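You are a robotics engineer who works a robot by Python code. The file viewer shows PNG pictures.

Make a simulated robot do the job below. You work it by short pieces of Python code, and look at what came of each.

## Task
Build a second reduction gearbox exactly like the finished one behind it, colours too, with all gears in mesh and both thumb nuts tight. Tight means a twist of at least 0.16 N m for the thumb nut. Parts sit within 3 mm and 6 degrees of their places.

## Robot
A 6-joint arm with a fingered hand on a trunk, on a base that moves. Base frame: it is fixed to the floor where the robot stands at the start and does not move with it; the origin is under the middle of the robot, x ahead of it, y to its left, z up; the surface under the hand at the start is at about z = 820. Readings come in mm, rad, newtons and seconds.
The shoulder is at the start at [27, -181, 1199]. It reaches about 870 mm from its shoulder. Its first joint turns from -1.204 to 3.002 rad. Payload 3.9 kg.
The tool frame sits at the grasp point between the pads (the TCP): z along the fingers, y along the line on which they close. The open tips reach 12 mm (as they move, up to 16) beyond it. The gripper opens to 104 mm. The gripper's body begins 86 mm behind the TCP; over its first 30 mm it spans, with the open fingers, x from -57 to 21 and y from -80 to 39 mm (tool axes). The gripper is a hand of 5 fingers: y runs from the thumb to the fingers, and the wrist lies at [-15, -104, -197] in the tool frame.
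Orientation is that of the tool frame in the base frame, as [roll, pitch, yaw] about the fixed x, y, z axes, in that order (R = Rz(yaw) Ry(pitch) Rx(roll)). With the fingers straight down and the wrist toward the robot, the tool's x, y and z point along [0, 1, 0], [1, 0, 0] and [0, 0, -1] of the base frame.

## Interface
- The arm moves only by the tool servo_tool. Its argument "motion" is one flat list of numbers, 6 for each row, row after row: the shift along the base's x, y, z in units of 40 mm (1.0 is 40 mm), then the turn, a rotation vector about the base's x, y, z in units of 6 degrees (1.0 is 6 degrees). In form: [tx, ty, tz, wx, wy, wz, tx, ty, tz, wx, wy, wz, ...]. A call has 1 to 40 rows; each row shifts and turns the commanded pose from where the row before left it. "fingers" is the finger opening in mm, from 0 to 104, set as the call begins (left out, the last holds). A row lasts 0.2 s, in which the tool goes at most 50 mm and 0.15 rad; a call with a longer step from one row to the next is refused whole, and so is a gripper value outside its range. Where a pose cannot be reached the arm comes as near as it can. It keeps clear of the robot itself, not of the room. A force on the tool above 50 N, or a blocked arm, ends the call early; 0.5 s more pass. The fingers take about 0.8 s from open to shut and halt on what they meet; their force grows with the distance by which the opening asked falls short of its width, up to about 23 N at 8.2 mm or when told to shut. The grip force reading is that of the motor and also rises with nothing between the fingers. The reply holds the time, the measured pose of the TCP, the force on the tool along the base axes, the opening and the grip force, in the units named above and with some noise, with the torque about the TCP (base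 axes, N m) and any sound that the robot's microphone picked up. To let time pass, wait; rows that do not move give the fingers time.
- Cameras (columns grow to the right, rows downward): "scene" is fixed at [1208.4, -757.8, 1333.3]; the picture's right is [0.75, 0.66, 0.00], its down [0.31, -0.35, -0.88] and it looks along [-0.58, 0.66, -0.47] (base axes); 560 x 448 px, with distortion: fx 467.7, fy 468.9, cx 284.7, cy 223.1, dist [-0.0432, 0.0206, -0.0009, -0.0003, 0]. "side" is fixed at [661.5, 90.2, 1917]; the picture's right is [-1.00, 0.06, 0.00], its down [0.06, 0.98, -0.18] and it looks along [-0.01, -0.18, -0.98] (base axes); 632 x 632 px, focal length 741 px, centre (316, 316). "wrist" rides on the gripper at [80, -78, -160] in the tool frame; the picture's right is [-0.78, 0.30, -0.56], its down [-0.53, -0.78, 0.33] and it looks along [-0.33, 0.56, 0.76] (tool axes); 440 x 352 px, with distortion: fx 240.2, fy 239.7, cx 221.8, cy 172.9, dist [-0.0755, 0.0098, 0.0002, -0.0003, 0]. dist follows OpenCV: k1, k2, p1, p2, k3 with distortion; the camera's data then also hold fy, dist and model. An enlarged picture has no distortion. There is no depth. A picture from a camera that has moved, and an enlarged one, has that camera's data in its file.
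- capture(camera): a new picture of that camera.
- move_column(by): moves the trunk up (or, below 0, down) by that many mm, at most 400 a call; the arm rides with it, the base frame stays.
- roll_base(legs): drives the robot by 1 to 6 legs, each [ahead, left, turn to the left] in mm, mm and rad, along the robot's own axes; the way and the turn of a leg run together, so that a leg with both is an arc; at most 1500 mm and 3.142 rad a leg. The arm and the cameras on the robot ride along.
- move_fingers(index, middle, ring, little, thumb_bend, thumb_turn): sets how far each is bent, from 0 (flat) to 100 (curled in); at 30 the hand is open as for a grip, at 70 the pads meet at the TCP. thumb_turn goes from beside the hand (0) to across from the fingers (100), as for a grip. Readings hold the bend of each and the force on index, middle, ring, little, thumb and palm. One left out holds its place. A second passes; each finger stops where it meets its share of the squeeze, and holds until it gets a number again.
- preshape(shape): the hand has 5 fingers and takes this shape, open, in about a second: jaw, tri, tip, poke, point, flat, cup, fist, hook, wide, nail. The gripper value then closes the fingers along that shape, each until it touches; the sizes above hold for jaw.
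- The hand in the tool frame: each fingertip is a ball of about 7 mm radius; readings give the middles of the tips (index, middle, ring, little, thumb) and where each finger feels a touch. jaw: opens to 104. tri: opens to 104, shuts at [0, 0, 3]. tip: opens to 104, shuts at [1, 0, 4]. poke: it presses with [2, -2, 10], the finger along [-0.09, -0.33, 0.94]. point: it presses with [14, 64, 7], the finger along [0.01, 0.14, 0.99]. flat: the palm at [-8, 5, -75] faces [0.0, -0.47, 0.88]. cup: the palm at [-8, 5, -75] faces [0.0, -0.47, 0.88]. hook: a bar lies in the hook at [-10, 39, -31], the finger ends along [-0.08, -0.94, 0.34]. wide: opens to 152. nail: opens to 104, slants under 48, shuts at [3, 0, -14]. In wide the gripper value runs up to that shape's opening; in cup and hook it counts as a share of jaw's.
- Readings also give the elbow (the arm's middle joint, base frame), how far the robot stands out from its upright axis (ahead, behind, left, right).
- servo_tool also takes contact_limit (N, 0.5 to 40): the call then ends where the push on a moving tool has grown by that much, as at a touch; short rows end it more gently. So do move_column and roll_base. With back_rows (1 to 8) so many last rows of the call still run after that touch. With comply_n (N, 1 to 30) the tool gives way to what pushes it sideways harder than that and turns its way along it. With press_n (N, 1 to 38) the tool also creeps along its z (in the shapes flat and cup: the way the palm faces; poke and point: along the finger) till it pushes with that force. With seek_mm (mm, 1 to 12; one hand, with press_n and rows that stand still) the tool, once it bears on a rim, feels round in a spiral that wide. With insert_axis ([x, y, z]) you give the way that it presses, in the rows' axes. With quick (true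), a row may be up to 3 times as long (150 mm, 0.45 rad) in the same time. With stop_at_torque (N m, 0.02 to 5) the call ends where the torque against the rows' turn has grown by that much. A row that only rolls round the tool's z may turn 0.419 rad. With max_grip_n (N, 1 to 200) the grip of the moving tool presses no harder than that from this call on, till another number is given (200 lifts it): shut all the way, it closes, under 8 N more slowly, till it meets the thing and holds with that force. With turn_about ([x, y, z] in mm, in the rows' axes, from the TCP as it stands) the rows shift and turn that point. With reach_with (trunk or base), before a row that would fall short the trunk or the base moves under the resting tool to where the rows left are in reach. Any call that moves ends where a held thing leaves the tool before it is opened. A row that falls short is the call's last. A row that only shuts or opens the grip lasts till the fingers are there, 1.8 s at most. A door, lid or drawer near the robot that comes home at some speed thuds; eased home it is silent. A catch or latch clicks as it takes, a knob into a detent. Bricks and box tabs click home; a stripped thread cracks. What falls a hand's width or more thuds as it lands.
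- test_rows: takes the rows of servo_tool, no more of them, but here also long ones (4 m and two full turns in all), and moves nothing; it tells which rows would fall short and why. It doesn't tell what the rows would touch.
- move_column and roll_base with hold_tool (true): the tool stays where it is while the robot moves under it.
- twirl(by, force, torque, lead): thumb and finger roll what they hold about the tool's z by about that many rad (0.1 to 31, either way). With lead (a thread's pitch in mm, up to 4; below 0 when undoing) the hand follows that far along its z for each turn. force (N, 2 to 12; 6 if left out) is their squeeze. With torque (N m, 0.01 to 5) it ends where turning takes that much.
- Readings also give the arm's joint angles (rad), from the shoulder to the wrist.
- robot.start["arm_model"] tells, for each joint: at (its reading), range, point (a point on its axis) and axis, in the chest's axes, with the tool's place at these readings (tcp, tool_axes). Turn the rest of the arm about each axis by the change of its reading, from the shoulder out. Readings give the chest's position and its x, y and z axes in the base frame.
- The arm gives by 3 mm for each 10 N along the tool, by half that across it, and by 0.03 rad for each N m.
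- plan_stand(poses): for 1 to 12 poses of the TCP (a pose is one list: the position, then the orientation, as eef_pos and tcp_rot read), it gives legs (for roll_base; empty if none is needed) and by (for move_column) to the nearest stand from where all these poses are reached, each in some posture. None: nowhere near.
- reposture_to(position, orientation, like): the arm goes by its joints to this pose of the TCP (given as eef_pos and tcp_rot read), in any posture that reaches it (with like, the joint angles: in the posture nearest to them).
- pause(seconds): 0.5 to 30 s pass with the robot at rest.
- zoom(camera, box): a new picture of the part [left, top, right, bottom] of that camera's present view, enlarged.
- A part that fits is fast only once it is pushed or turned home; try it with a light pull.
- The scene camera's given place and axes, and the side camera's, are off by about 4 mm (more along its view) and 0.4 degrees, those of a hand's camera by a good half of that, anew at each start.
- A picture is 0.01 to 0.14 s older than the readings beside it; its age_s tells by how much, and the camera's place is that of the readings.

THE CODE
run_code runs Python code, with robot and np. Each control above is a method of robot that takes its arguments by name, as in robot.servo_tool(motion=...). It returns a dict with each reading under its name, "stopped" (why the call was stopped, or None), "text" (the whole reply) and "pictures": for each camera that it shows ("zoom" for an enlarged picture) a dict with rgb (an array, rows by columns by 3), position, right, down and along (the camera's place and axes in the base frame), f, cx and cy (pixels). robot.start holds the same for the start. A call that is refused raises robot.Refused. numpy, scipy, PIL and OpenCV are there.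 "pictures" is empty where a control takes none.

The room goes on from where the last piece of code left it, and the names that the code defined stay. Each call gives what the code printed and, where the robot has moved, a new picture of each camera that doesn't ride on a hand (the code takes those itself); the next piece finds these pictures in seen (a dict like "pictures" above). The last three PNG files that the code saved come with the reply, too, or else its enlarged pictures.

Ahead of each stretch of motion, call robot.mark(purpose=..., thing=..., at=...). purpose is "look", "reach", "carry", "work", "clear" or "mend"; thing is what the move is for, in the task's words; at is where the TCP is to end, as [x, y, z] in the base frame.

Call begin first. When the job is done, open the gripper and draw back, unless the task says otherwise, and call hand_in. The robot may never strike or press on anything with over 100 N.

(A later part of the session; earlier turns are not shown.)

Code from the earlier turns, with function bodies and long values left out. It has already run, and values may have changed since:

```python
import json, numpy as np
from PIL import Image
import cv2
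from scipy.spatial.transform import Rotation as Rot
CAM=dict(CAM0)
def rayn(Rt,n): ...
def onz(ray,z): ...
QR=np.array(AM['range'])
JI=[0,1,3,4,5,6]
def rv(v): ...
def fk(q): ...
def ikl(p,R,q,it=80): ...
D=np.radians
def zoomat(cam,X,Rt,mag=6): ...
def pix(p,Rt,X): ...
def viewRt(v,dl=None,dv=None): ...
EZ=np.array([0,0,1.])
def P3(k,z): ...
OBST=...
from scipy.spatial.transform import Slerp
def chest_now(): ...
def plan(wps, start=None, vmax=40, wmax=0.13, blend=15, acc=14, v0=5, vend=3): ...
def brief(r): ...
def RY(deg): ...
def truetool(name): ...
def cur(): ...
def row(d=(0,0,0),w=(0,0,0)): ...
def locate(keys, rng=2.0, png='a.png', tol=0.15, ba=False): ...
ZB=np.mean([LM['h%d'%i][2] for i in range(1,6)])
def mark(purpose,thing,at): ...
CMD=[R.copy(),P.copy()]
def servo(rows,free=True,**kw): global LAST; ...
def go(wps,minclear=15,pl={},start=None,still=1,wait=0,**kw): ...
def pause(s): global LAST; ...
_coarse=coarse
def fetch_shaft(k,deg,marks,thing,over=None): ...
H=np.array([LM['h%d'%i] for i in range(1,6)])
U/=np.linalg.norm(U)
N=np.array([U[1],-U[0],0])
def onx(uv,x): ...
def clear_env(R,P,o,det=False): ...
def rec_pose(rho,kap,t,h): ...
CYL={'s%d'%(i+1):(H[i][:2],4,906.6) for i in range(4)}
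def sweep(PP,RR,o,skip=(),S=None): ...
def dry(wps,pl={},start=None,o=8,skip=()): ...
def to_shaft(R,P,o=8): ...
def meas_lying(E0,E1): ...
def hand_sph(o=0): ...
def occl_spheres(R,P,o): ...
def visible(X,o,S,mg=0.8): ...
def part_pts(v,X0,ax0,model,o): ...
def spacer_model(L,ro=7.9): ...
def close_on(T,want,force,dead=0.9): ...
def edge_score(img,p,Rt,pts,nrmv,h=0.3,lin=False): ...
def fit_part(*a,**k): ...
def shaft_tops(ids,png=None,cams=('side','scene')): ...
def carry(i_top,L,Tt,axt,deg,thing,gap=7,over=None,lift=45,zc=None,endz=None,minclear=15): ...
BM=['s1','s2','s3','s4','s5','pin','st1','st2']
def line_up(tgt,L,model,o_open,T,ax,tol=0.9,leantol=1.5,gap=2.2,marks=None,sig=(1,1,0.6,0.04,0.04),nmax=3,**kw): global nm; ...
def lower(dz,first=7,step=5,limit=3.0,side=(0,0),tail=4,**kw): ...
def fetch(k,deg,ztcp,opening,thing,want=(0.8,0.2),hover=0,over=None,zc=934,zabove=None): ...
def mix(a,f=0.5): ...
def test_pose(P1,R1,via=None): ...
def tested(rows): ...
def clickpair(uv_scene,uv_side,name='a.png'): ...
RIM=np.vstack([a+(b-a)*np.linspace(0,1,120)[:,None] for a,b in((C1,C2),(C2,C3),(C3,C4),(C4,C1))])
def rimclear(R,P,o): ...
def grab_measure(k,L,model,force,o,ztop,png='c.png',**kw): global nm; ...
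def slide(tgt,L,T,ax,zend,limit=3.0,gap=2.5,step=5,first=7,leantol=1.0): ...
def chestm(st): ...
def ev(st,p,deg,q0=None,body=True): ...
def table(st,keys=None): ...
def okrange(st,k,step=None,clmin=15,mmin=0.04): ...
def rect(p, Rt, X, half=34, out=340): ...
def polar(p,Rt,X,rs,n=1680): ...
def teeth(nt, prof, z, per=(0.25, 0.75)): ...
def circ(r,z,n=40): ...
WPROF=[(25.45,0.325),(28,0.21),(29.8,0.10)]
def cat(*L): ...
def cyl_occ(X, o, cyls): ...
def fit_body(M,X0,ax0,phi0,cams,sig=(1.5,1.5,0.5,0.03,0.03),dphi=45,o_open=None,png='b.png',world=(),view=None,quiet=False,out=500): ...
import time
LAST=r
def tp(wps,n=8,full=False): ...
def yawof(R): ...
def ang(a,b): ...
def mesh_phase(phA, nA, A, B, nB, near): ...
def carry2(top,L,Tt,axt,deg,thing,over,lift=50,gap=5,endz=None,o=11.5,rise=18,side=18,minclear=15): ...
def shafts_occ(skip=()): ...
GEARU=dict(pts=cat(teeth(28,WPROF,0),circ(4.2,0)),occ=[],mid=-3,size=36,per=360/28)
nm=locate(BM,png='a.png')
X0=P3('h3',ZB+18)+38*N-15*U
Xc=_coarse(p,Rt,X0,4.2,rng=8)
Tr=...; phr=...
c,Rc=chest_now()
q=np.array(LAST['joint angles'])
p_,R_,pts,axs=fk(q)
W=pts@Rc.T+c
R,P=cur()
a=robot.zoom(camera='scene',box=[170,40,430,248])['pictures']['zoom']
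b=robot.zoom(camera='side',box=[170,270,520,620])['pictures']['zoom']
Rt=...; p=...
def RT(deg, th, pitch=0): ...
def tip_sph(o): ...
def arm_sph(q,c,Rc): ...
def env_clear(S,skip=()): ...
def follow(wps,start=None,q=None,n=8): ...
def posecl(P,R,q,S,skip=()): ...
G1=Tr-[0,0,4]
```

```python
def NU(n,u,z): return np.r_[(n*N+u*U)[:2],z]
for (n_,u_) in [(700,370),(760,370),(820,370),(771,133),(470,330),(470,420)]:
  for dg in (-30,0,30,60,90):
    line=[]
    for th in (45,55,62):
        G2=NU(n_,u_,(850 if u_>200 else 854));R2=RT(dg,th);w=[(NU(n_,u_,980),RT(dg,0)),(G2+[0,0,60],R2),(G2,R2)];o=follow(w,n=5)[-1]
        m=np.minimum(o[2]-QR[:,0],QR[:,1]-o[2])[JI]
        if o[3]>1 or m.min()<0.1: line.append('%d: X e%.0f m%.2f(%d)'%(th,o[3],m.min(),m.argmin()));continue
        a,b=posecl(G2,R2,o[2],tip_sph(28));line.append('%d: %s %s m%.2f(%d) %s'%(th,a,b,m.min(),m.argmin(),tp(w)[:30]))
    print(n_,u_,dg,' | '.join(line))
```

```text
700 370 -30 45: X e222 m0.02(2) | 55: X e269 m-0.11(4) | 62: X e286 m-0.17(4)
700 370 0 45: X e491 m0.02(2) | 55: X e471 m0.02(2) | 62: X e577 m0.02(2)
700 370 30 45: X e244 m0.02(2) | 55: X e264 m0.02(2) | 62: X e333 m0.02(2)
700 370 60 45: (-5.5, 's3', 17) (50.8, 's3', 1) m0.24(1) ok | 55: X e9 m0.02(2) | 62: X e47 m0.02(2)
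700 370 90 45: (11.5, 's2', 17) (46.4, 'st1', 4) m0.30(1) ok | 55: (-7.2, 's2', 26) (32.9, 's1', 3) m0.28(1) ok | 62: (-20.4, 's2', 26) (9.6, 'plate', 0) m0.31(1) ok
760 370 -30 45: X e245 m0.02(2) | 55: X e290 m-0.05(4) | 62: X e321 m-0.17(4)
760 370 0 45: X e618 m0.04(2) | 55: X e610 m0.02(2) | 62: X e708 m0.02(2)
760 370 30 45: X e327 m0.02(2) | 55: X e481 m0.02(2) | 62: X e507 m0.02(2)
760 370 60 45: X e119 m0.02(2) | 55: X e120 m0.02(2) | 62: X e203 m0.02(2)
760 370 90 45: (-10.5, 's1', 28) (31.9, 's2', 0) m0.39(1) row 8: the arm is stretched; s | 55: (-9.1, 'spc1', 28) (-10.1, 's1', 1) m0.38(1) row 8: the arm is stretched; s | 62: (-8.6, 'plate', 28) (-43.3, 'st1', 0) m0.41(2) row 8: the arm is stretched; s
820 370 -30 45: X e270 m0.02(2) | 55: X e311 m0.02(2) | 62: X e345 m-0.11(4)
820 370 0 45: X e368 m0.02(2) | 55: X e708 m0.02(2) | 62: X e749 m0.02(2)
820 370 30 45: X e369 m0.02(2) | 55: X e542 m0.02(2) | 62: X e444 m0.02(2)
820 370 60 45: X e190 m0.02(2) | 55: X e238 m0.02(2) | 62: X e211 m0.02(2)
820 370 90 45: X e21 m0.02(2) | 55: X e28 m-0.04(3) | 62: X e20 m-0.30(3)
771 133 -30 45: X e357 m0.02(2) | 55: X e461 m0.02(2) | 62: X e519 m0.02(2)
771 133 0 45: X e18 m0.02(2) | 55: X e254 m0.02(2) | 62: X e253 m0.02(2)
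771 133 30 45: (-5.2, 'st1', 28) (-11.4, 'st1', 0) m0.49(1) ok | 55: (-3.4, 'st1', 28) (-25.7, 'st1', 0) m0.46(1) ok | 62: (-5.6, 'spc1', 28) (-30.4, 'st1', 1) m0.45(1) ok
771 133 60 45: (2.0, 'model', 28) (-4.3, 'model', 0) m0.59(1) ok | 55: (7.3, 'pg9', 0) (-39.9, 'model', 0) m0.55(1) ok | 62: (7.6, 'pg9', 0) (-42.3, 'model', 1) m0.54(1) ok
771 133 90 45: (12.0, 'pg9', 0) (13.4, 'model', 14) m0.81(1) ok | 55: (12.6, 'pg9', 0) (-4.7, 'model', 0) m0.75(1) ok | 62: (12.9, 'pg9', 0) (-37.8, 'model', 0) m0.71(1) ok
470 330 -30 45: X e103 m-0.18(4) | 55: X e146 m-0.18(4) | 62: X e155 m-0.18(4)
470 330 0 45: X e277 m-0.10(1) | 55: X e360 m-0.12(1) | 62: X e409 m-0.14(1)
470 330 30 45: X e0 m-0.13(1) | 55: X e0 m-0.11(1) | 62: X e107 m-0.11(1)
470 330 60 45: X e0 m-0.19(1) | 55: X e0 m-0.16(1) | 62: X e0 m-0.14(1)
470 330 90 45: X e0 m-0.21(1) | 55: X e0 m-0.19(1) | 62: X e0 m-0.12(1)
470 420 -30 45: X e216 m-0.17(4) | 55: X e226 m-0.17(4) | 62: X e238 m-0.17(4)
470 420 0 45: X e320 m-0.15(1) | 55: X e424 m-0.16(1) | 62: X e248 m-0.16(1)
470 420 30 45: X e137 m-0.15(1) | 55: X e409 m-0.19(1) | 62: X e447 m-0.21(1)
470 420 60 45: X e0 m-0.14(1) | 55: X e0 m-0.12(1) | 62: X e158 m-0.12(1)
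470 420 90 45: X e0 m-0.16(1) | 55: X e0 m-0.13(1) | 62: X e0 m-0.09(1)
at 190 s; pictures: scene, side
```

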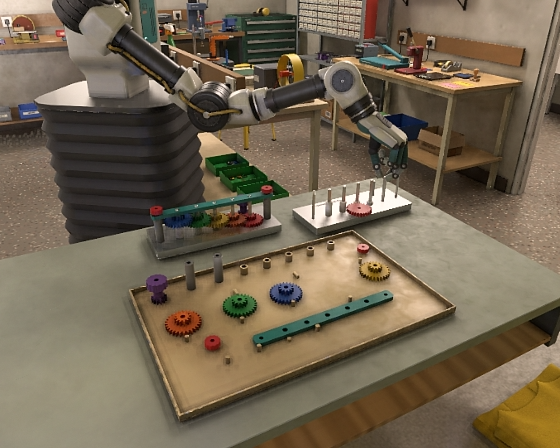

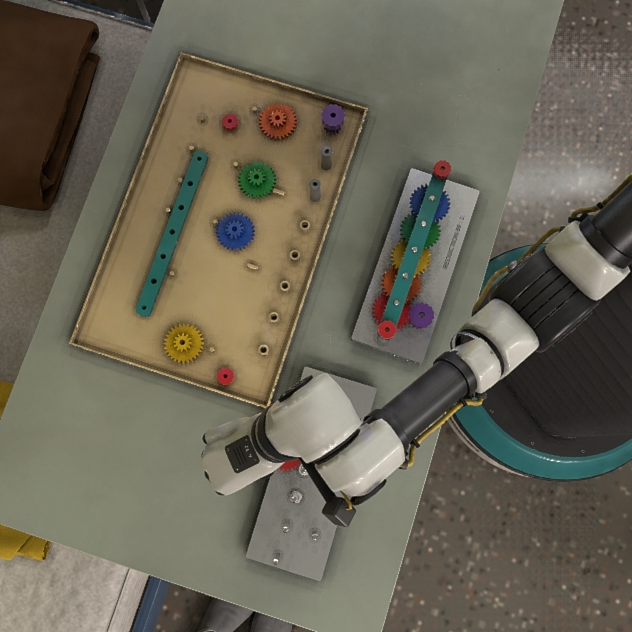

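```python
def solve(st,P1,R1,q=None,start=None,n=4):
    c,Rc=chestm(st);q=np.array(LAST['joint angles']) if q is None else q
    p0,R0_,_,_=fk(q);p1=Rc.T@(np.array(P1)-c);s=Slerp([0,1],Rot.from_matrix([R0_,Rc.T@R1]))
    for t in np.linspace(0,1,n+1)[1:]: q,e,_=ikl(p0+(p1-p0)*t,s(t).as_matrix(),q,it=25 if t<1 else 60)
    return q,e,c,Rc
def good(q,e): 
    m=np.minimum(q-QR[:,0],QR[:,1]-q)[JI];return e<1 and q[0]>-0.17 and m[1]>0.17 and q[3]>0.4 and abs(q[5])<1.85 and m.min()>0.12
def clr(P,R,q,c,Rc,S,skip=()): return env_clear(np.c_[P+S[:,:3]@R.T,S[:,3]],skip),env_clear(arm_sph(q,c,Rc),skip)
qseed=np.array([0.6,0.3,0,1.5,-1.0,-1.2,0.3])
S28=tip_sph(28);t0=time.time()
for col in (85,35,0):
    st=(85.8,-76.2,0.558,col);print('COL',col)
    for dg in (61.4,74.3,87.2):
        o=[]
        for th in (-45,-50,-55,-60):
            q,e,c,Rc=solve(st,G1,RT(dg,th));o.append('%d:%s'%(th,'q4=%.2f %s'%(q[3],clr(G1,RT(dg,th),q,c,Rc,tip_sph(32))[1][:2]) if good(q,e) else 'X'))
        print('  pick',dg,o)
    res=[]
    for (n_,u_,z) in [(820,335,850),(860,335,850),(900,335,850),(780,335,850),(800,133,854),(830,133,854),(940,100,854),(940,-100,854)]:
        for dg in (45,60,75,90,105):
            for th in (62,56,50):
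                G2=NU(n_,u_,z);R2=RT(dg,th);q,e,c,Rc=solve(st,G2,R2)
                if not good(q,e): continue
                a,b=clr(G2,R2,q,c,Rc,S28)
                if min(a[0],b[0])>4: res.append((n_,u_,dg,th,a[:2],b[:2],np.round(q[JI],2).tolist()));break
    for x in res: print('  place',x)
print(time.time()-t0)
```

```text
COL 85
  pick 61.4 ["-45:q4=0.83 (59.9, 'model')", "-50:q4=0.67 (68.1, 'model')", '-55:X', '-60:X']
  pick 74.3 ['-45:X', '-50:X', '-55:X', '-60:X']
  pick 87.2 ['-45:X', '-50:X', '-55:X', '-60:X']
  place (820, 335, 105, 56, (11.1, 'rim'), (60.9, 'model'), [0.79, 0.16, 0.62, 0.67, -0.37, -1.8])
  place (780, 335, 105, 56, (10.8, 'rim'), (32.4, 'st1'), [0.62, 0.11, 0.91, 0.4, -0.44, -1.54])
  place (800, 133, 90, 50, (22.5, 'table'), (7.8, 'model'), [0.16, 0.41, 1.46, 0.26, -0.61, -0.93])
  place (800, 133, 105, 62, (11.4, 'rim'), (8.3, 'model'), [0.08, 0.5, 1.48, 0.73, -0.39, -1.51])
  place (830, 133, 90, 50, (22.5, 'table'), (6.5, 'model'), [0.25, 0.43, 1.35, 0.35, -0.58, -1.02])
  place (830, 133, 105, 56, (19.5, 'sosh1'), (18.8, 'model'), [0.2, 0.55, 1.37, 0.89, -0.52, -1.57])
  place (940, 100, 60, 50, (12.6, 'rim'), (47.5, 'model'), [0.75, 0.38, 0.4, -0.63, -0.31, -0.04])
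  place (940, 100, 75, 56, (18.6, 'rim'), (30.4, 'model'), [0.6, 0.42, 0.66, -0.06, -0.23, -0.73])
  place (940, 100, 90, 62, (15.4, 'table'), (44.5, 'model'), [0.52, 0.52, 0.84, 0.91, -0.28, -1.75])
  place (940, -100, 45, 50, (8.3, 'rim'), (9.4, 'pil2'), [0.3, 0.64, 0.89, -0.31, -0.56, 0.05])
  place (940, -100, 60, 50, (10.7, 'rim'), (21.2, 'pil1'), [0.18, 0.73, 1.01, 0.05, -0.4, -0.3])
  place (940, -100, 75, 50, (16.0, 'purple'), (59.1, 'pil1'), [0.1, 0.84, 1.09, 0.75, -0.32, -0.97])
  place (940, -100, 90, 62, (5.6, 'rim'), (57.0, 'purple'), [0.07, 0.96, 1.0, 2.06, -0.29, -2.4])
COL 35
  pick 61.4 ["-45:q4=1.14 (11.9, 'model')", "-50:q4=1.06 (12.4, 'model')", "-55:q4=0.97 (13.8, 'model')", "-60:q4=0.85 (17.4, 'model')"]
  pick 74.3 ["-45:q4=0.73 (51.3, 'model')", '-50:X', '-55:X', '-60:X']
  pick 87.2 ['-45:X', '-50:X', '-55:X', '-60:X']
  place (820, 335, 90, 50, (8.7, 'rim'), (12.9, 'model'), [0.78, 0.09, 0.82, -0.07, -0.54, -0.95])
  place (820, 335, 105, 50, (10.7, 'rim'), (16.5, 'model'), [0.76, 0.18, 0.92, 0.47, -0.66, -1.49])
  place (860, 335, 90, 56, (9.5, 'rim'), (19.9, 'st1'), [0.93, 0.12, 0.46, -0.18, -0.25, -0.9])
  place (860, 335, 105, 56, (10.6, 'sosh5'), (37.5, 'model'), [0.89, 0.22, 0.66, 0.65, -0.48, -1.76])
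  place (940, 100, 45, 56, (9.7, 'rim'), (6.1, 'model'), [0.8, 0.33, 0.5, -0.91, -0.64, 0.22])
  place (940, 100, 75, 50, (18.7, 'rim'), (8.9, 'model'), [0.56, 0.5, 1.0, 0.2, -0.57, -0.84])
  place (940, 100, 90, 56, (22.3, 'bb19'), (16.1, 'model'), [0.49, 0.59, 1.08, 0.69, -0.5, -1.36])
  place (940, 100, 105, 56, (12.6, 'green'), (50.6, 'model'), [0.55, 0.7, 0.97, 1.3, -0.66, -1.99])
  place (940, -100, 45, 50, (8.3, 'rim'), (11.3, 'pil2'), [0.24, 0.74, 1.15, -0.15, -0.74, -0.01])
  place (940, -100, 60, 50, (10.7, 'rim'), (16.8, 'pil1'), [0.08, 0.85, 1.24, 0.13, -0.53, -0.21])
  place (940, -100, 75, 50, (16.0, 'purple'), (40.2, 'pil1'), [-0.02, 0.98, 1.28, 0.62, -0.35, -0.66])
  place (940, -100, 90, 62, (5.6, 'rim'), (63.3, 'purple'), [-0.12, 1.1, 1.27, 1.69, -0.12, -1.81])
  place (940, -100, 105, 62, (13.3, 'pg3'), (73.9, 'rim'), [0.12, 1.11, 0.89, 2.38, -0.66, -2.69])
COL 0
  pick 61.4 ["-45:q4=1.28 (-14.4, 'model')", "-50:q4=1.22 (-15.8, 'model')", "-55:q4=1.16 (-16.4, 'model')", "-60:q4=1.08 (-15.6, 'model')"]
  pick 74.3 ["-45:q4=0.98 (15.3, 'model')", "-50:q4=0.86 (22.2, 'model')", "-55:q4=0.70 (33.0, 'model')", '-60:X']
  pick 87.2 ['-45:X', '-50:X', '-55:X', '-60:X']
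  place (860, 335, 75, 50, (8.9, 'rim'), (9.5, 'model'), [1.0, 0.08, 0.48, -0.57, -0.49, -0.37])
  place (860, 335, 105, 50, (11.0, 'rim'), (15.8, 'model'), [0.91, 0.24, 0.82, 0.54, -0.7, -1.55])
  place (900, 335, 105, 62, (11.4, 'table'), (34.3, 'model'), [1.01, 0.26, 0.55, 0.81, -0.42, -1.98])
  place (940, 100, 105, 56, (12.6, 'green'), (26.7, 'model'), [0.51, 0.76, 1.13, 1.23, -0.69, -1.8])
  place (940, -100, 45, 50, (8.3, 'rim'), (11.3, 'pil2'), [0.2, 0.82, 1.29, -0.05, -0.84, -0.01])
  place (940, -100, 60, 50, (10.7, 'rim'), (12.7, 'pil1'), [0.02, 0.97, 1.36, 0.18, -0.6, -0.13])
  place (940, -100, 75, 50, (16.0, 'purple'), (30.7, 'pil1'), [-0.13, 1.11, 1.38, 0.55, -0.34, -0.41])
  place (940, -100, 90, 50, (20.4, 'pg3'), (98.5, 'purple'), [-0.16, 1.28, 1.33, 1.67, -0.27, -1.47])
  place (940, -100, 105, 62, (13.3, 'pg3'), (74.0, 'rim'), [-0.02, 1.25, 1.02, 2.57, -0.58, -2.68])
7.634116888046265
at 190 s; pictures: none, as the robot has not moved
```

```python
gaps=phr+180/28+np.arange(28)*360/28
aF=gaps[np.argmin(abs(gaps-40.9))];aT=gaps[np.argmin(abs(gaps-233.7))];print(aF,aT)
dirv=lambda a:np.array([np.cos(D(a)),np.sin(D(a)),0])
CF=Tr+35*dirv(aF)-[0,0,4.7];CT=Tr+35*dirv(aT)-[0,0,4.7];Gm=(CF+CT)/2;dgp=ang(CT,CF)+20.564;print(Gm,dgp)
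for col in (85,60,45):
    st=(85.8,-76.2,0.558,col);o=[]
    for th in (-40,-44,-48,-52,-56):
        R1=RT(dgp,th);P1=Gm-R1@[0,0,4];q,e,c,Rc=solve(st,P1,R1);o.append('%d: e%.0f q4=%.2f %s'%(th,e,q[3],[x[:2] for x in clr(P1,R1,q,c,Rc,tip_sph(32))]))
    print(col,o)
for th in (-44,-46,-48,-50):
    R1=RT(dgp,th);P1=Gm-R1@[0,0,4];print(th,tp([(P1+[0,0,50],R1),(P1,R1)]))
st=(85.8,-76.2,0.558,85)
for (n_,u_) in [(800,120),(815,120),(830,120),(815,140),(830,140),(845,140)]:
    o=[]
    for dg in (90,97,105,112):
        for th in (62,58,54,50):
            G2=NU(n_,u_,857);R2=RT(dg,th);q,e,c,Rc=solve(st,G2,R2);a,b=clr(G2-[0,0,4],R2,q,c-[0,0,4],Rc,S28)
            if good(q,e) and min(a[0],b[0])>12: o.append((dg,th,a[:2],b[:2],round(q[5],2)));break
    print(n_,u_,o)
```

```text
40.87786784401298 233.73501070115583
[708.41  91.3  853.86] 67.8704392725844
85 ["-40: e0 q4=0.68 [(5.7, 'plate'), (81.2, 'model')]", "-44: e0 q4=0.36 [(5.7, 'plate'), (89.9, 'sosh4')]", "-48: e16 q4=0.40 [(5.6, 'plate'), (82.6, 'sosh4')]", "-52: e25 q4=0.30 [(5.6, 'plate'), (74.6, 'sosh4')]", "-56: e35 q4=0.24 [(5.5, 'plate'), (67.0, 'sosh4')]"]
60 ["-40: e0 q4=0.90 [(5.7, 'plate'), (51.4, 'model')]", "-44: e0 q4=0.79 [(5.7, 'plate'), (56.7, 'model')]", "-48: e0 q4=0.64 [(5.6, 'plate'), (66.7, 'model')]", "-52: e6 q4=0.39 [(5.6, 'plate'), (71.4, 'sosh4')]", "-56: e18 q4=0.39 [(5.5, 'plate'), (62.8, 'sosh4')]"]
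45 ["-40: e0 q4=0.99 [(5.7, 'plate'), (36.8, 'model')]", "-44: e0 q4=0.90 [(5.7, 'plate'), (40.1, 'model')]", "-48: e0 q4=0.80 [(5.6, 'plate'), (45.6, 'model')]", "-52: e0 q4=0.64 [(5.6, 'plate'), (56.0, 'model')]", "-56: e5 q4=0.43 [(5.5, 'plate'), (62.1, 'sosh4')]"]
-44 ok
-46 ok
-48 ok
-50 row 15: the arm is stretched; short by 7.0 mm and 0.0 rad; the last pose is in reach with the t
800 120 [(105, 58, (16.9, 'blue'), (15.1, 'model'), np.float64(-0.46)), (112, 50, (12.5, 'pil2'), (39.3, 'model'), np.float64(-0.65))]
815 120 [(105, 58, (14.2, 'rim'), (14.9, 'model'), np.float64(-0.46))]
830 120 [(97, 50, (21.5, 'table'), (13.4, 'model'), np.float64(-0.59)), (105, 50, (13.4, 'pil2'), (28.3, 'model'), np.float64(-0.62))]
815 140 [(105, 54, (21.7, 'table'), (12.7, 'model'), np.float64(-0.56)), (112, 50, (14.3, 'pil2'), (31.7, 'model'), np.float64(-0.69))]
830 140 [(105, 54, (21.7, 'table'), (18.5, 'model'), np.float64(-0.57))]
845 140 [(97, 50, (21.5, 'table'), (17.7, 'model'), np.float64(-0.6)), (105, 54, (19.7, 'bb14'), (23.3, 'model'), np.float64(-0.57))]
at 190 s; pictures: scene, side
```

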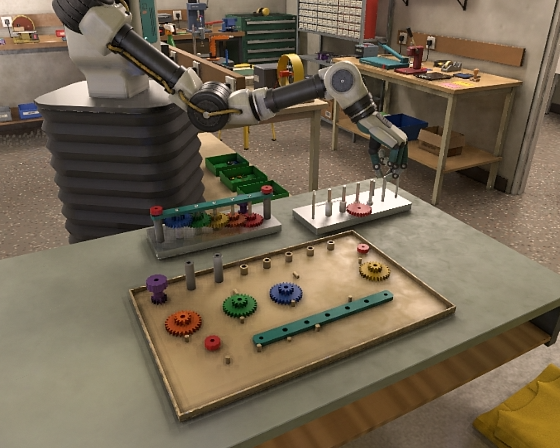

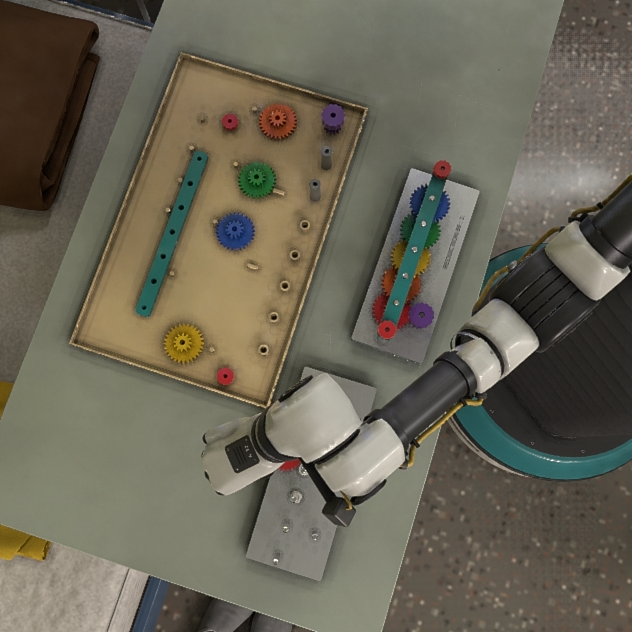

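```python
def sweep2(wps,S,pl,skip=(),start=None,extra=None):
    rows,PP,RR=plan(wps,start=tuple(CMD) if start is None else start,**pl);c,Rc=chest_now();q=np.array(LAST['joint angles']);bh=ba=(1e9,);Q=[]
    if extra is not None: S=np.r_[S,extra]
    for i,(P_,R_) in enumerate(zip(PP,RR)):
        q,e,_=ikl(Rc.T@(P_-c),Rc.T@R_,q);a,b=clr(P_,R_,q,c,Rc,S,skip);bh=min(bh,a+(i,));ba=min(ba,b+(i,));Q.append(q)
    Q=np.array(Q);print(len(PP),'hand',bh,'arm',ba,'qmin',np.round(Q.min(0)[JI],2),'qmax',np.round(Q.max(0)[JI],2),'dq',np.abs(np.diff(Q,axis=0)).max().round(2) if len(Q)>1 else 0,robot.test_rows(motion=rows)['text'].split('\n')[0][:160])
def setshape(s):
    global LAST
    r=robot.preshape(shape=s);LAST=r;brief(r);print(r['fingertips']);return r
R1=RT(dgp,-45);P1=Gm-R1@[0,0,4]
mark('mend','red gear',P1)
setshape('tip')
wps=[(P1+[0,0,62]+22*N,RT(dgp-5,-35)),(P1+[0,0,16]+3*N,R1)]
sweep2(wps,tip_sph(36),dict(blend=20,vmax=36))
```

```text
t 190.7 stop None pos [752.4, 112.7, 950.1] F [0.1, 0.4, -0.4] T [0.02, 0.02, 0.01] gap 95.7 grip 0.1 ff [0.0, 0.0, 0.1, 0.0, 0.0, 0.0]
[[1.3, 52.8, 3.8], [-9.1, -4.0, -46.1], [-24.6, -7.1, -55.0], [-36.3, -7.8, -61.7], [-0.3, -57.4, 2.1]]
10 hand (12.8, 'spc1', 1, 9) arm (84.1, 'model', 14, 7) qmin [ 0.72 -0.09  0.6  -0.19 -1.31 -0.41] qmax [ 0.89  0.26  1.22  1.13 -1.25  0.22] dq 0.2 every row is in reach
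at 191 s; pictures: scene, side
```

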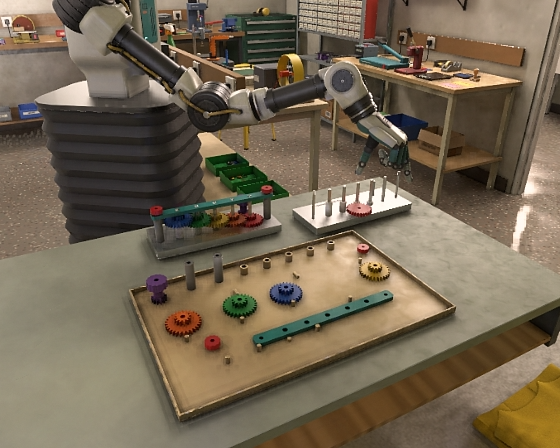

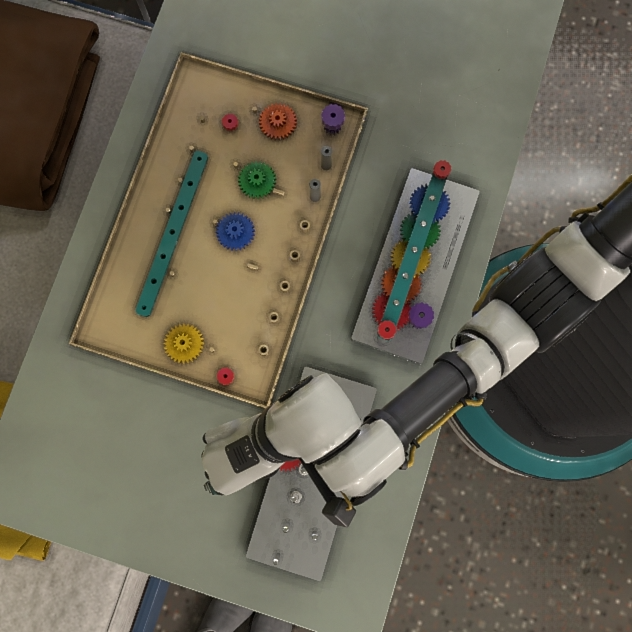

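```python
r=go(wps,pl=dict(blend=20,vmax=36),still=2,fingers=66);print(r['fingertips'])
nm=locate(BM,png='a.png');R,P=truetool(nm)
T,ax,ph=fit_body(GEARU,Tr,EZ,phr,('wrist',),sig=(1,1,0.5,0.01,0.01),dphi=2,o_open=None,world=shafts_occ(),png='c.png',out=600)
print(T-Tr,P,[P+R@np.array(r['fingertips'][i]) for i in (0,4)],CF,CT)
p=zoomat('scene',Gm+[0,0,15],CAM['scene'],mag=6);Image.fromarray(cv2.resize(p['rgb'],None,fx=1.5,fy=1.5,interpolation=cv2.INTER_CUBIC)).save('b.png')
```

```text
t 193.5 stop None pos [714.4, 88.6, 872.0] F [-0.2, -0.4, -0.1] T [0.0, -0.02, 0.0] gap 68.5 grip 0.0 ff [0.1, 0.0, 0.0, 0.1, 0.1, 0.1]
    ['mean force: [0.18, 0.09, 0.12]', "joints allow a turn about the tool's z of: [1.396, 0.0]"]
    meas-cmd [ 1.18  0.46 -0.67] [ 1.5  -1.64 -3.76]
   rows 12 margin 0.31 clear 84 off [ 1.18  0.46 -0.67] [ 1.5  -1.64 -3.76]
[[0.0, 39.8, 4.1], [-9.1, -4.1, -47.4], [-24.6, -7.1, -55.0], [-36.3, -7.8, -61.7], [0.1, -40.7, 3.2]]
   view w75 ['s1', 's5', 'pin', 'st2'] d [-0.73 -0.02 -0.69 -0.47 -0.67 -0.91] res mm 0.14
    top [705.67  94.2  858.44] lean [-0.04  0.11] phase -4.10 sd [0.01 0.07 0.14] [0.1  0.1  0.04] scores [(np.float64(7.0), -4.0), (np.float64(6.99), -4.0), (np.float64(6.98), -4.1), (np.float64(6.97), -3.9), (np.float64(6.96), -4.1)]
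[ 0.14  0.24 -0.13] [713.68  88.82 872.67] [array([738.64, 119.96, 869.84]), array([684.27,  60.59, 870.41])] [732.   116.86 853.86] [684.83  65.73 853.86]
at 194 s; pictures: scene, side, a.png, c.png, b.png
```

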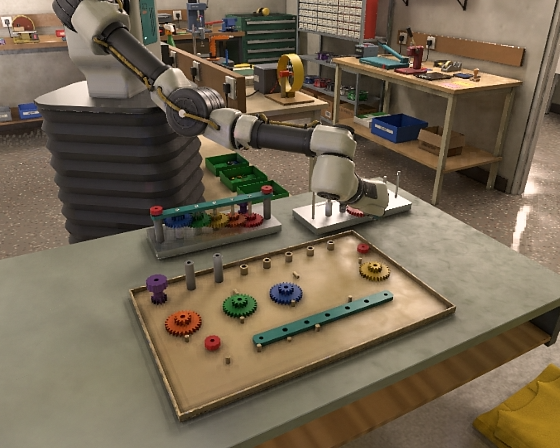

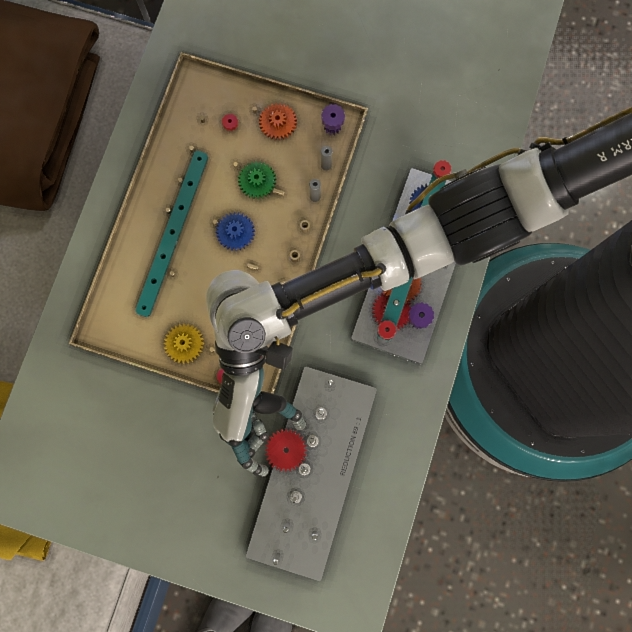

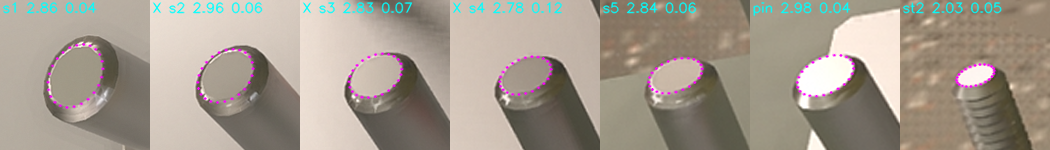

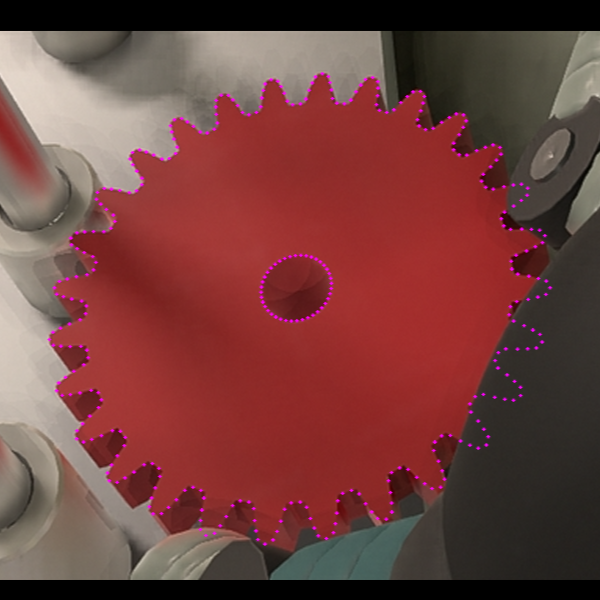

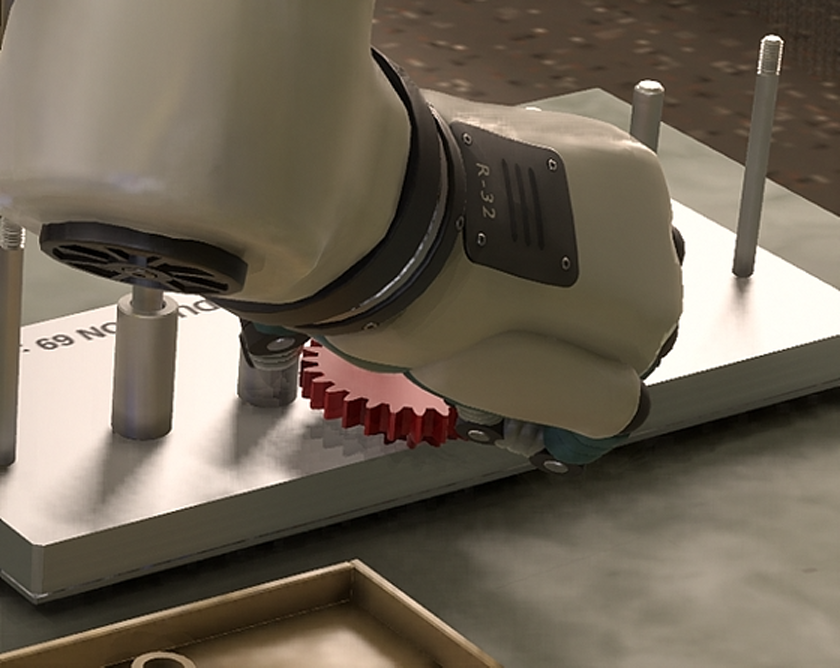

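```python
def tips(R,P,r=None):
    f=np.array((r or LAST)['fingertips']);return P+R@f[0],P+R@f[4]
a,b=tips(R,P);d=Gm-(a+b)/2
r=servo(tested(row(d*[0.5,0.5,0.4])+row(d*[0.5,0.5,0.4])+row(d*[0,0,0.2])+row()*2),contact_limit=2.5)
nm=locate(BM,png=None);R,P=truetool(nm)
T,ax,ph=fit_body(GEARU,Tr,EZ,phr,('wrist',),sig=(1,1,0.5,0.01,0.01),dphi=2,o_open=None,world=shafts_occ(),png='c.png',out=600)
a,b=tips(R,P);print(T-Tr,'tips in tool rel. target',R.T@(a-CF),R.T@(b-CT),'world',a-CF,b-CT)
p=zoomat('side',Gm,CAM['side'],mag=6);Image.fromarray(rect(p,CAM['side'],Tr,55,660)).save('b.png')
```

```text
t 195.4 stop None pos [709.6, 89.7, 856.1] F [0.8, -0.3, -0.2] T [0.01, -0.01, 0.01] gap 68.5 grip 0.1 ff [0.0, 0.1, 0.1, 0.0, 0.0, 0.1]
    ['mean force: [-0.1, -0.16, -0.27]', "joints allow a turn about the tool's z of: [1.396, 0.0]"]
    meas-cmd [-0.21 -0.05 -0.31] [-1.67 -1.43 -2.68]
   view w76 ['s1', 's3', 's5', 'pin', 'st2'] d [-0.64 -0.32 -0.19  0.84 -0.64 -1.21] res mm 0.15
    top [705.69  94.12 858.53] lean [-0.06  0.17] phase -4.12 sd [0.01 0.07 0.12] [0.09 0.09 0.04] scores [(np.float64(7.49), -4.1), (np.float64(7.44), -4.1), (np.float64(7.43), -3.8), (np.float64(7.42), -4.0), (np.float64(7.42), -4.1)]
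[ 0.16  0.17 -0.03] tips in tool rel. target [-0.27  5.3   0.31] [-0.08 -5.64 -0.38] world [ 3.59  3.9  -0.4 ] [-3.6  -4.35  0.21]
at 195 s; pictures: scene, side, c.png, b.png
```

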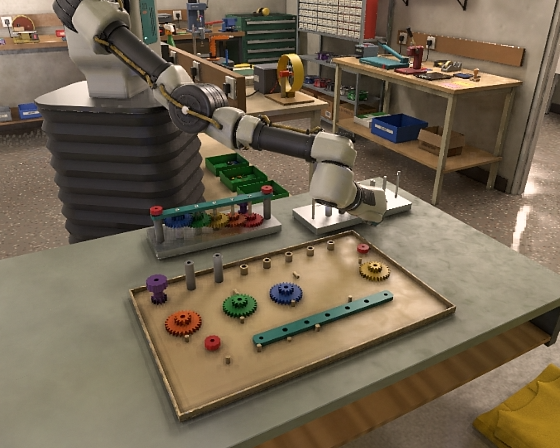

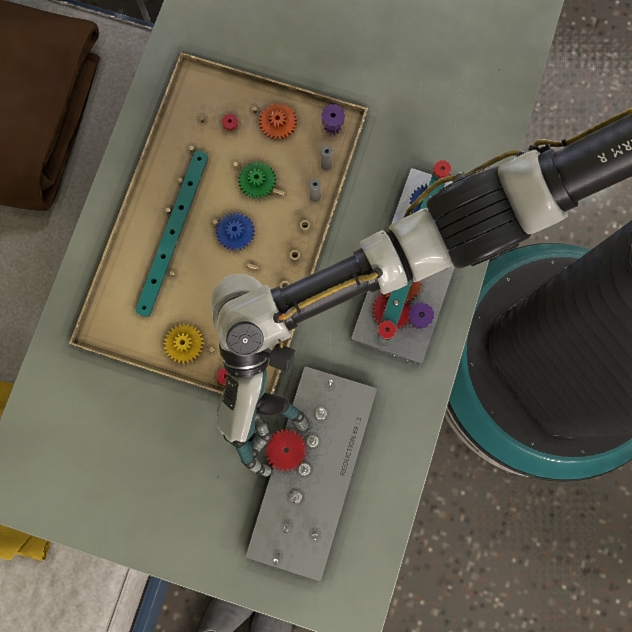

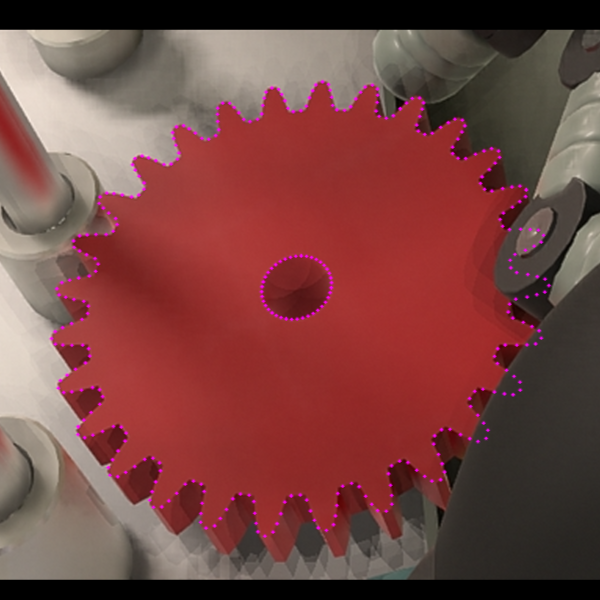

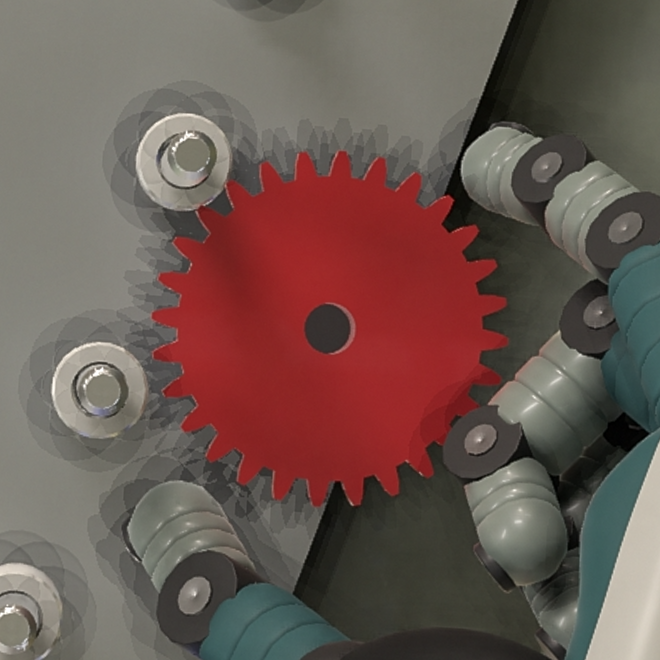

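```python
r=servo(row()*4,fingers=0,max_grip_n=5);print(r['fingertips'],r.get('touch'))
def chk_u(T0,a0,ph0,png='c.png',marks=None,cams=('wrist','side'),sig=(1,1,0.7,0.03,0.03),dphi=3):
    global nm
    nm=locate(marks or BM,png=None);R,P=truetool(nm)
    T,ax,ph=fit_body(GEARU,T0,a0,ph0,cams,sig=sig,dphi=dphi,o_open=None,world=shafts_occ(),png=png,out=500)
    a,b=tips(R,P);print('    in tool',R.T@(T-P),R.T@ax,'tip depths below face',-(a-T)@ax,-(b-T)@ax);return T,ax,ph
T,ax,ph=chk_u(Tr,EZ,phr,png=None)
d=np.array([0,0,4.5])+2.5*N
r=servo(tested(row(d/2)*2+row()*3));print(r['fingertips'],r.get('touch'))
T,ax,ph=chk_u(T+d,ax,ph)
```

```text
t 197.1 stop None pos [709.7, 90.1, 856.5] F [0.3, 0.9, -0.3] T [0.01, 0.02, -0.02] gap 54.2 grip 4.9 ff [4.6, 0.0, 0.0, 0.0, 4.5, 0.0]
    ['mean force: [-0.08, -0.15, -0.1]', 'touch: [[0.4, 31.3, 4.3], -, -, -, [0.3, -28.6, 3.9]]', "joints allow a turn about the tool's z of: [1.396, 0.0]"]
    meas-cmd [-0.1   0.33  0.15] [-0.36 -1.67 -1.65]
[[1.0, 34.2, 3.5], [-8.5, -2.7, -55.1], [-25.8, -7.0, -62.5], [-36.1, -6.6, -67.9], [0.1, -33.8, 3.6]] [[0.4, 31.3, 4.3], None, None, None, [0.3, -28.6, 3.9]]
   view w77 ['s3', 's5', 'pin', 'st2'] d [ 0.08  0.46 -0.56  2.07 -2.8  -1.92] res mm 0.30
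    top [705.81  94.65 857.54] lean [-0.81 -0.21] phase -4.10 sd [0.01 0.01 0.03] [0.09 0.08 0.02] scores [(np.float64(15.05), -4.1), (np.float64(14.79), -3.9), (np.float64(14.7), -4.3), (np.float64(14.55), -3.8), (np.float64(14.47), -3.9)]
    in tool [5.79 0.67 4.42] [ 0.71 -0.01 -0.7 ] tip depths below face 3.077389181148281 3.1556728186152245
t 198.3 stop None pos [712.2, 89.9, 860.3] F [0.1, 0.1, -1.1] T [0.01, -0.02, 0.01] gap 54.1 grip 5.2 ff [4.6, 0.0, 0.1, 0.1, 4.7, 0.0]
    ['mean force: [0.11, -0.26, -0.22]', 'touch: [[-0.8, 30.2, 5.5], -, -, -, [0.0, -28.6, 3.2]]', "joints allow a turn about the tool's z of: [1.396, 0.0]"]
    meas-cmd [-0.13  1.05 -0.22] [ 0.39 -1.19 -0.73]
[[1.0, 34.2, 3.5], [-10.0, -2.1, -56.9], [-24.4, -5.1, -64.2], [-36.4, -7.0, -69.8], [0.1, -33.8, 3.6]] [[-0.8, 30.2, 5.5], None, None, None, [0.0, -28.6, 3.2]]
   view w78 ['s1', 's3', 's5', 'pin', 'st2'] d [-0.33  0.12 -0.01  0.07  0.19 -0.22] res mm 0.18
    top [708.25  94.   862.89] lean [-1.05  1.25] phase -3.89 sd [0.01 0.01 0.03] [0.08 0.07 0.02] scores [(np.float64(15.54), -3.9), (np.float64(15.51), -3.9), (np.float64(15.51), -4.1), (np.float64(15.41), -3.9), (np.float64(15.31), -3.9)]
    in tool [6.12 0.14 2.98] [ 0.73  0.01 -0.69] tip depths below face 3.8908038162653984 4.987119231966316
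at 198 s; pictures: scene, side, c.png
```

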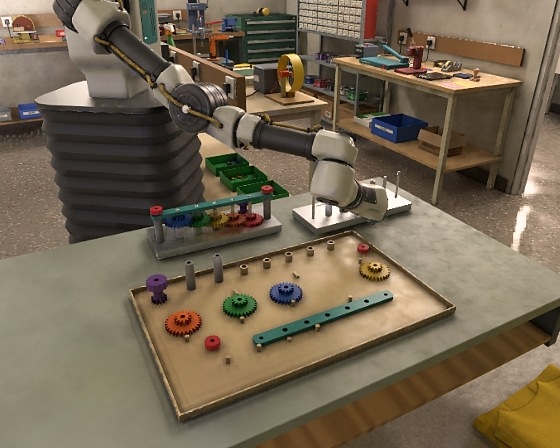

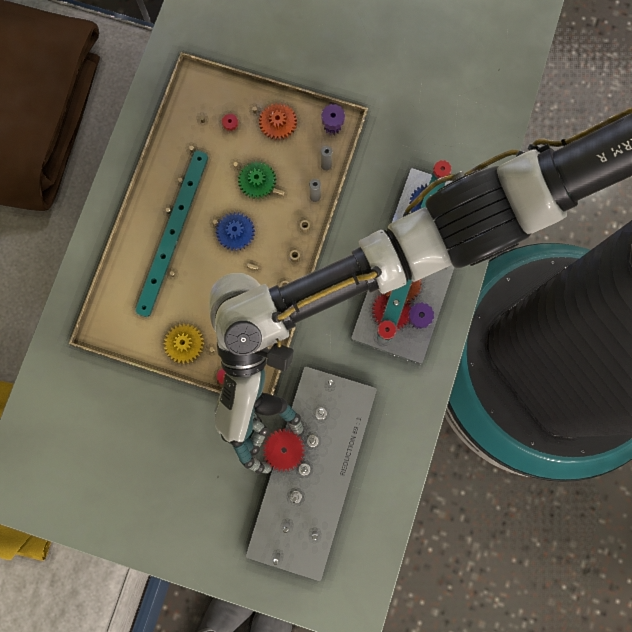

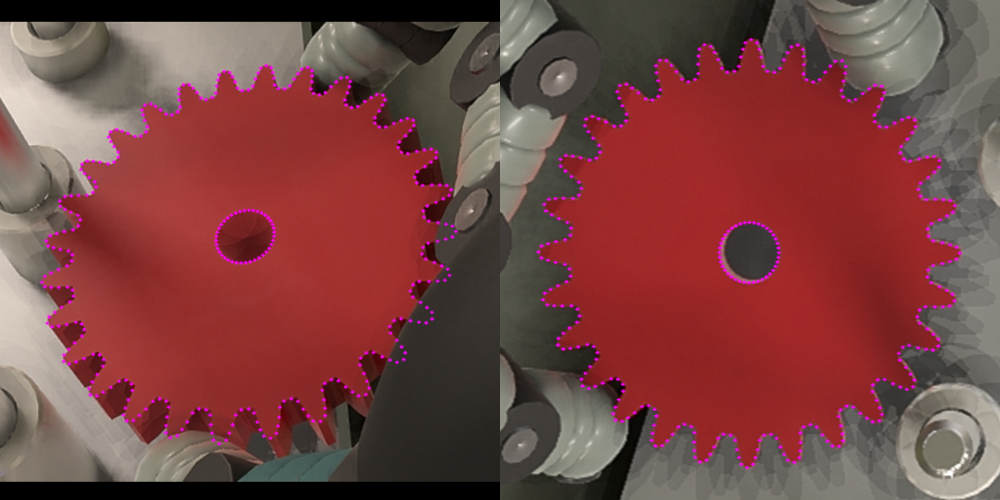

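```python
R,P=truetool(nm);Tt,axt=R.T@(T-P),R.T@ax
r=pause(2.0);print(r['fingertips'],r.get('touch'))
T,ax,ph=chk_u(T,ax,ph,png=None)
R,P=truetool(nm);Tt,axt=R.T@(T-P),R.T@ax
def gear_sph(Tt,axt,up=True):
    e1=np.cross(axt,[0,1,0]);e1/=np.linalg.norm(e1);e2=np.cross(axt,e1);c=Tt-(4 if up else 14)*axt
    return np.array([np.r_[c+25.5*(np.cos(a)*e1+np.sin(a)*e2),5.5] for a in np.arange(20)*np.pi/10]+[np.r_[Tt-(13 if up else 5)*axt+9*(np.cos(a)*e1+np.sin(a)*e2),6] for a in np.arange(8)*np.pi/4])
GS=gear_sph(Tt,axt);R2=RT(105,54);G2=NU(828,132,857)
print('flat-face normal at place',R2@axt,'alpha',np.degrees(np.arccos((R2@axt)[2])))
Rc_,Pc_=CMD
wps=[(Pc_+[0,0,22]+12*N,Rc_),(NU(690,310,925),RT(72,-28)),(NU(770,210,935),RT(92,15)),(G2+[0,0,45],RT(105,50)),(G2+[0,0,12],R2)]
sweep2(wps,tip_sph(27),dict(blend=20,vmax=34,wmax=0.12),extra=GS[:0])
sweep2(wps,GS,dict(blend=20,vmax=34,wmax=0.12))
```

```text
t 200.3 stop None pos [712.1, 89.9, 860.2] F [0.3, -0.8, -0.7] T [-0.01, -0.01, 0.03] gap 54.1 grip 4.9 ff [4.6, 0.0, 0.0, 0.1, 4.6, 0.1]
    ['mean force: [0.12, 0.16, -0.29]', 'touch: [[0.3, 31.0, 5.4], -, -, -, [0.2, -28.2, 2.3]]']
    meas-cmd [-0.22  0.84 -0.27]
[[1.0, 34.2, 3.5], [-10.0, -2.1, -56.9], [-24.4, -5.1, -64.2], [-36.4, -7.0, -69.8], [0.1, -33.8, 3.6]] [[0.3, 31.0, 5.4], None, None, None, [0.2, -28.2, 2.3]]
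   view w79 ['s1', 's3', 's5', 'pin', 'st2'] d [-0.32  0.15 -0.07 -0.01  0.22 -0.26] res mm 0.18
    top [708.12  94.08 862.73] lean [-1.    1.23] phase -3.87 sd [0.01 0.01 0.03] [0.08 0.07 0.02] scores [(np.float64(15.68), -3.9), (np.float64(15.58), -3.9), (np.float64(15.56), -3.7), (np.float64(15.55), -3.7), (np.float64(15.46), -4.2)]
    in tool [6.07 0.2  3.03] [ 0.73  0.01 -0.69] tip depths below face 3.810005785387019 4.917070404420666
flat-face normal at place [-0.98  0.1  -0.18] alpha 100.51542384056646
20 hand (13.8, 'plate', 0, 0) arm (27.2, 'model', 14, 19) qmin [ 0.2   0.26  0.47  0.67 -1.4  -1.47] qmax [ 0.94  0.62  1.51  1.14 -0.58 -0.36] dq 0.15 every row is in reach
20 hand (3.0, 'spc3', 0, 0) arm (27.2, 'model', 14, 19) qmin [ 0.2   0.26  0.47  0.67 -1.4  -1.47] qmax [ 0.94  0.62  1.51  1.14 -0.58 -0.36] dq 0.15 every row is in reach
at 200 s; pictures: scene, side, 1458_zoom.png, 1459_zoom.png, 1460_zoom.png
```

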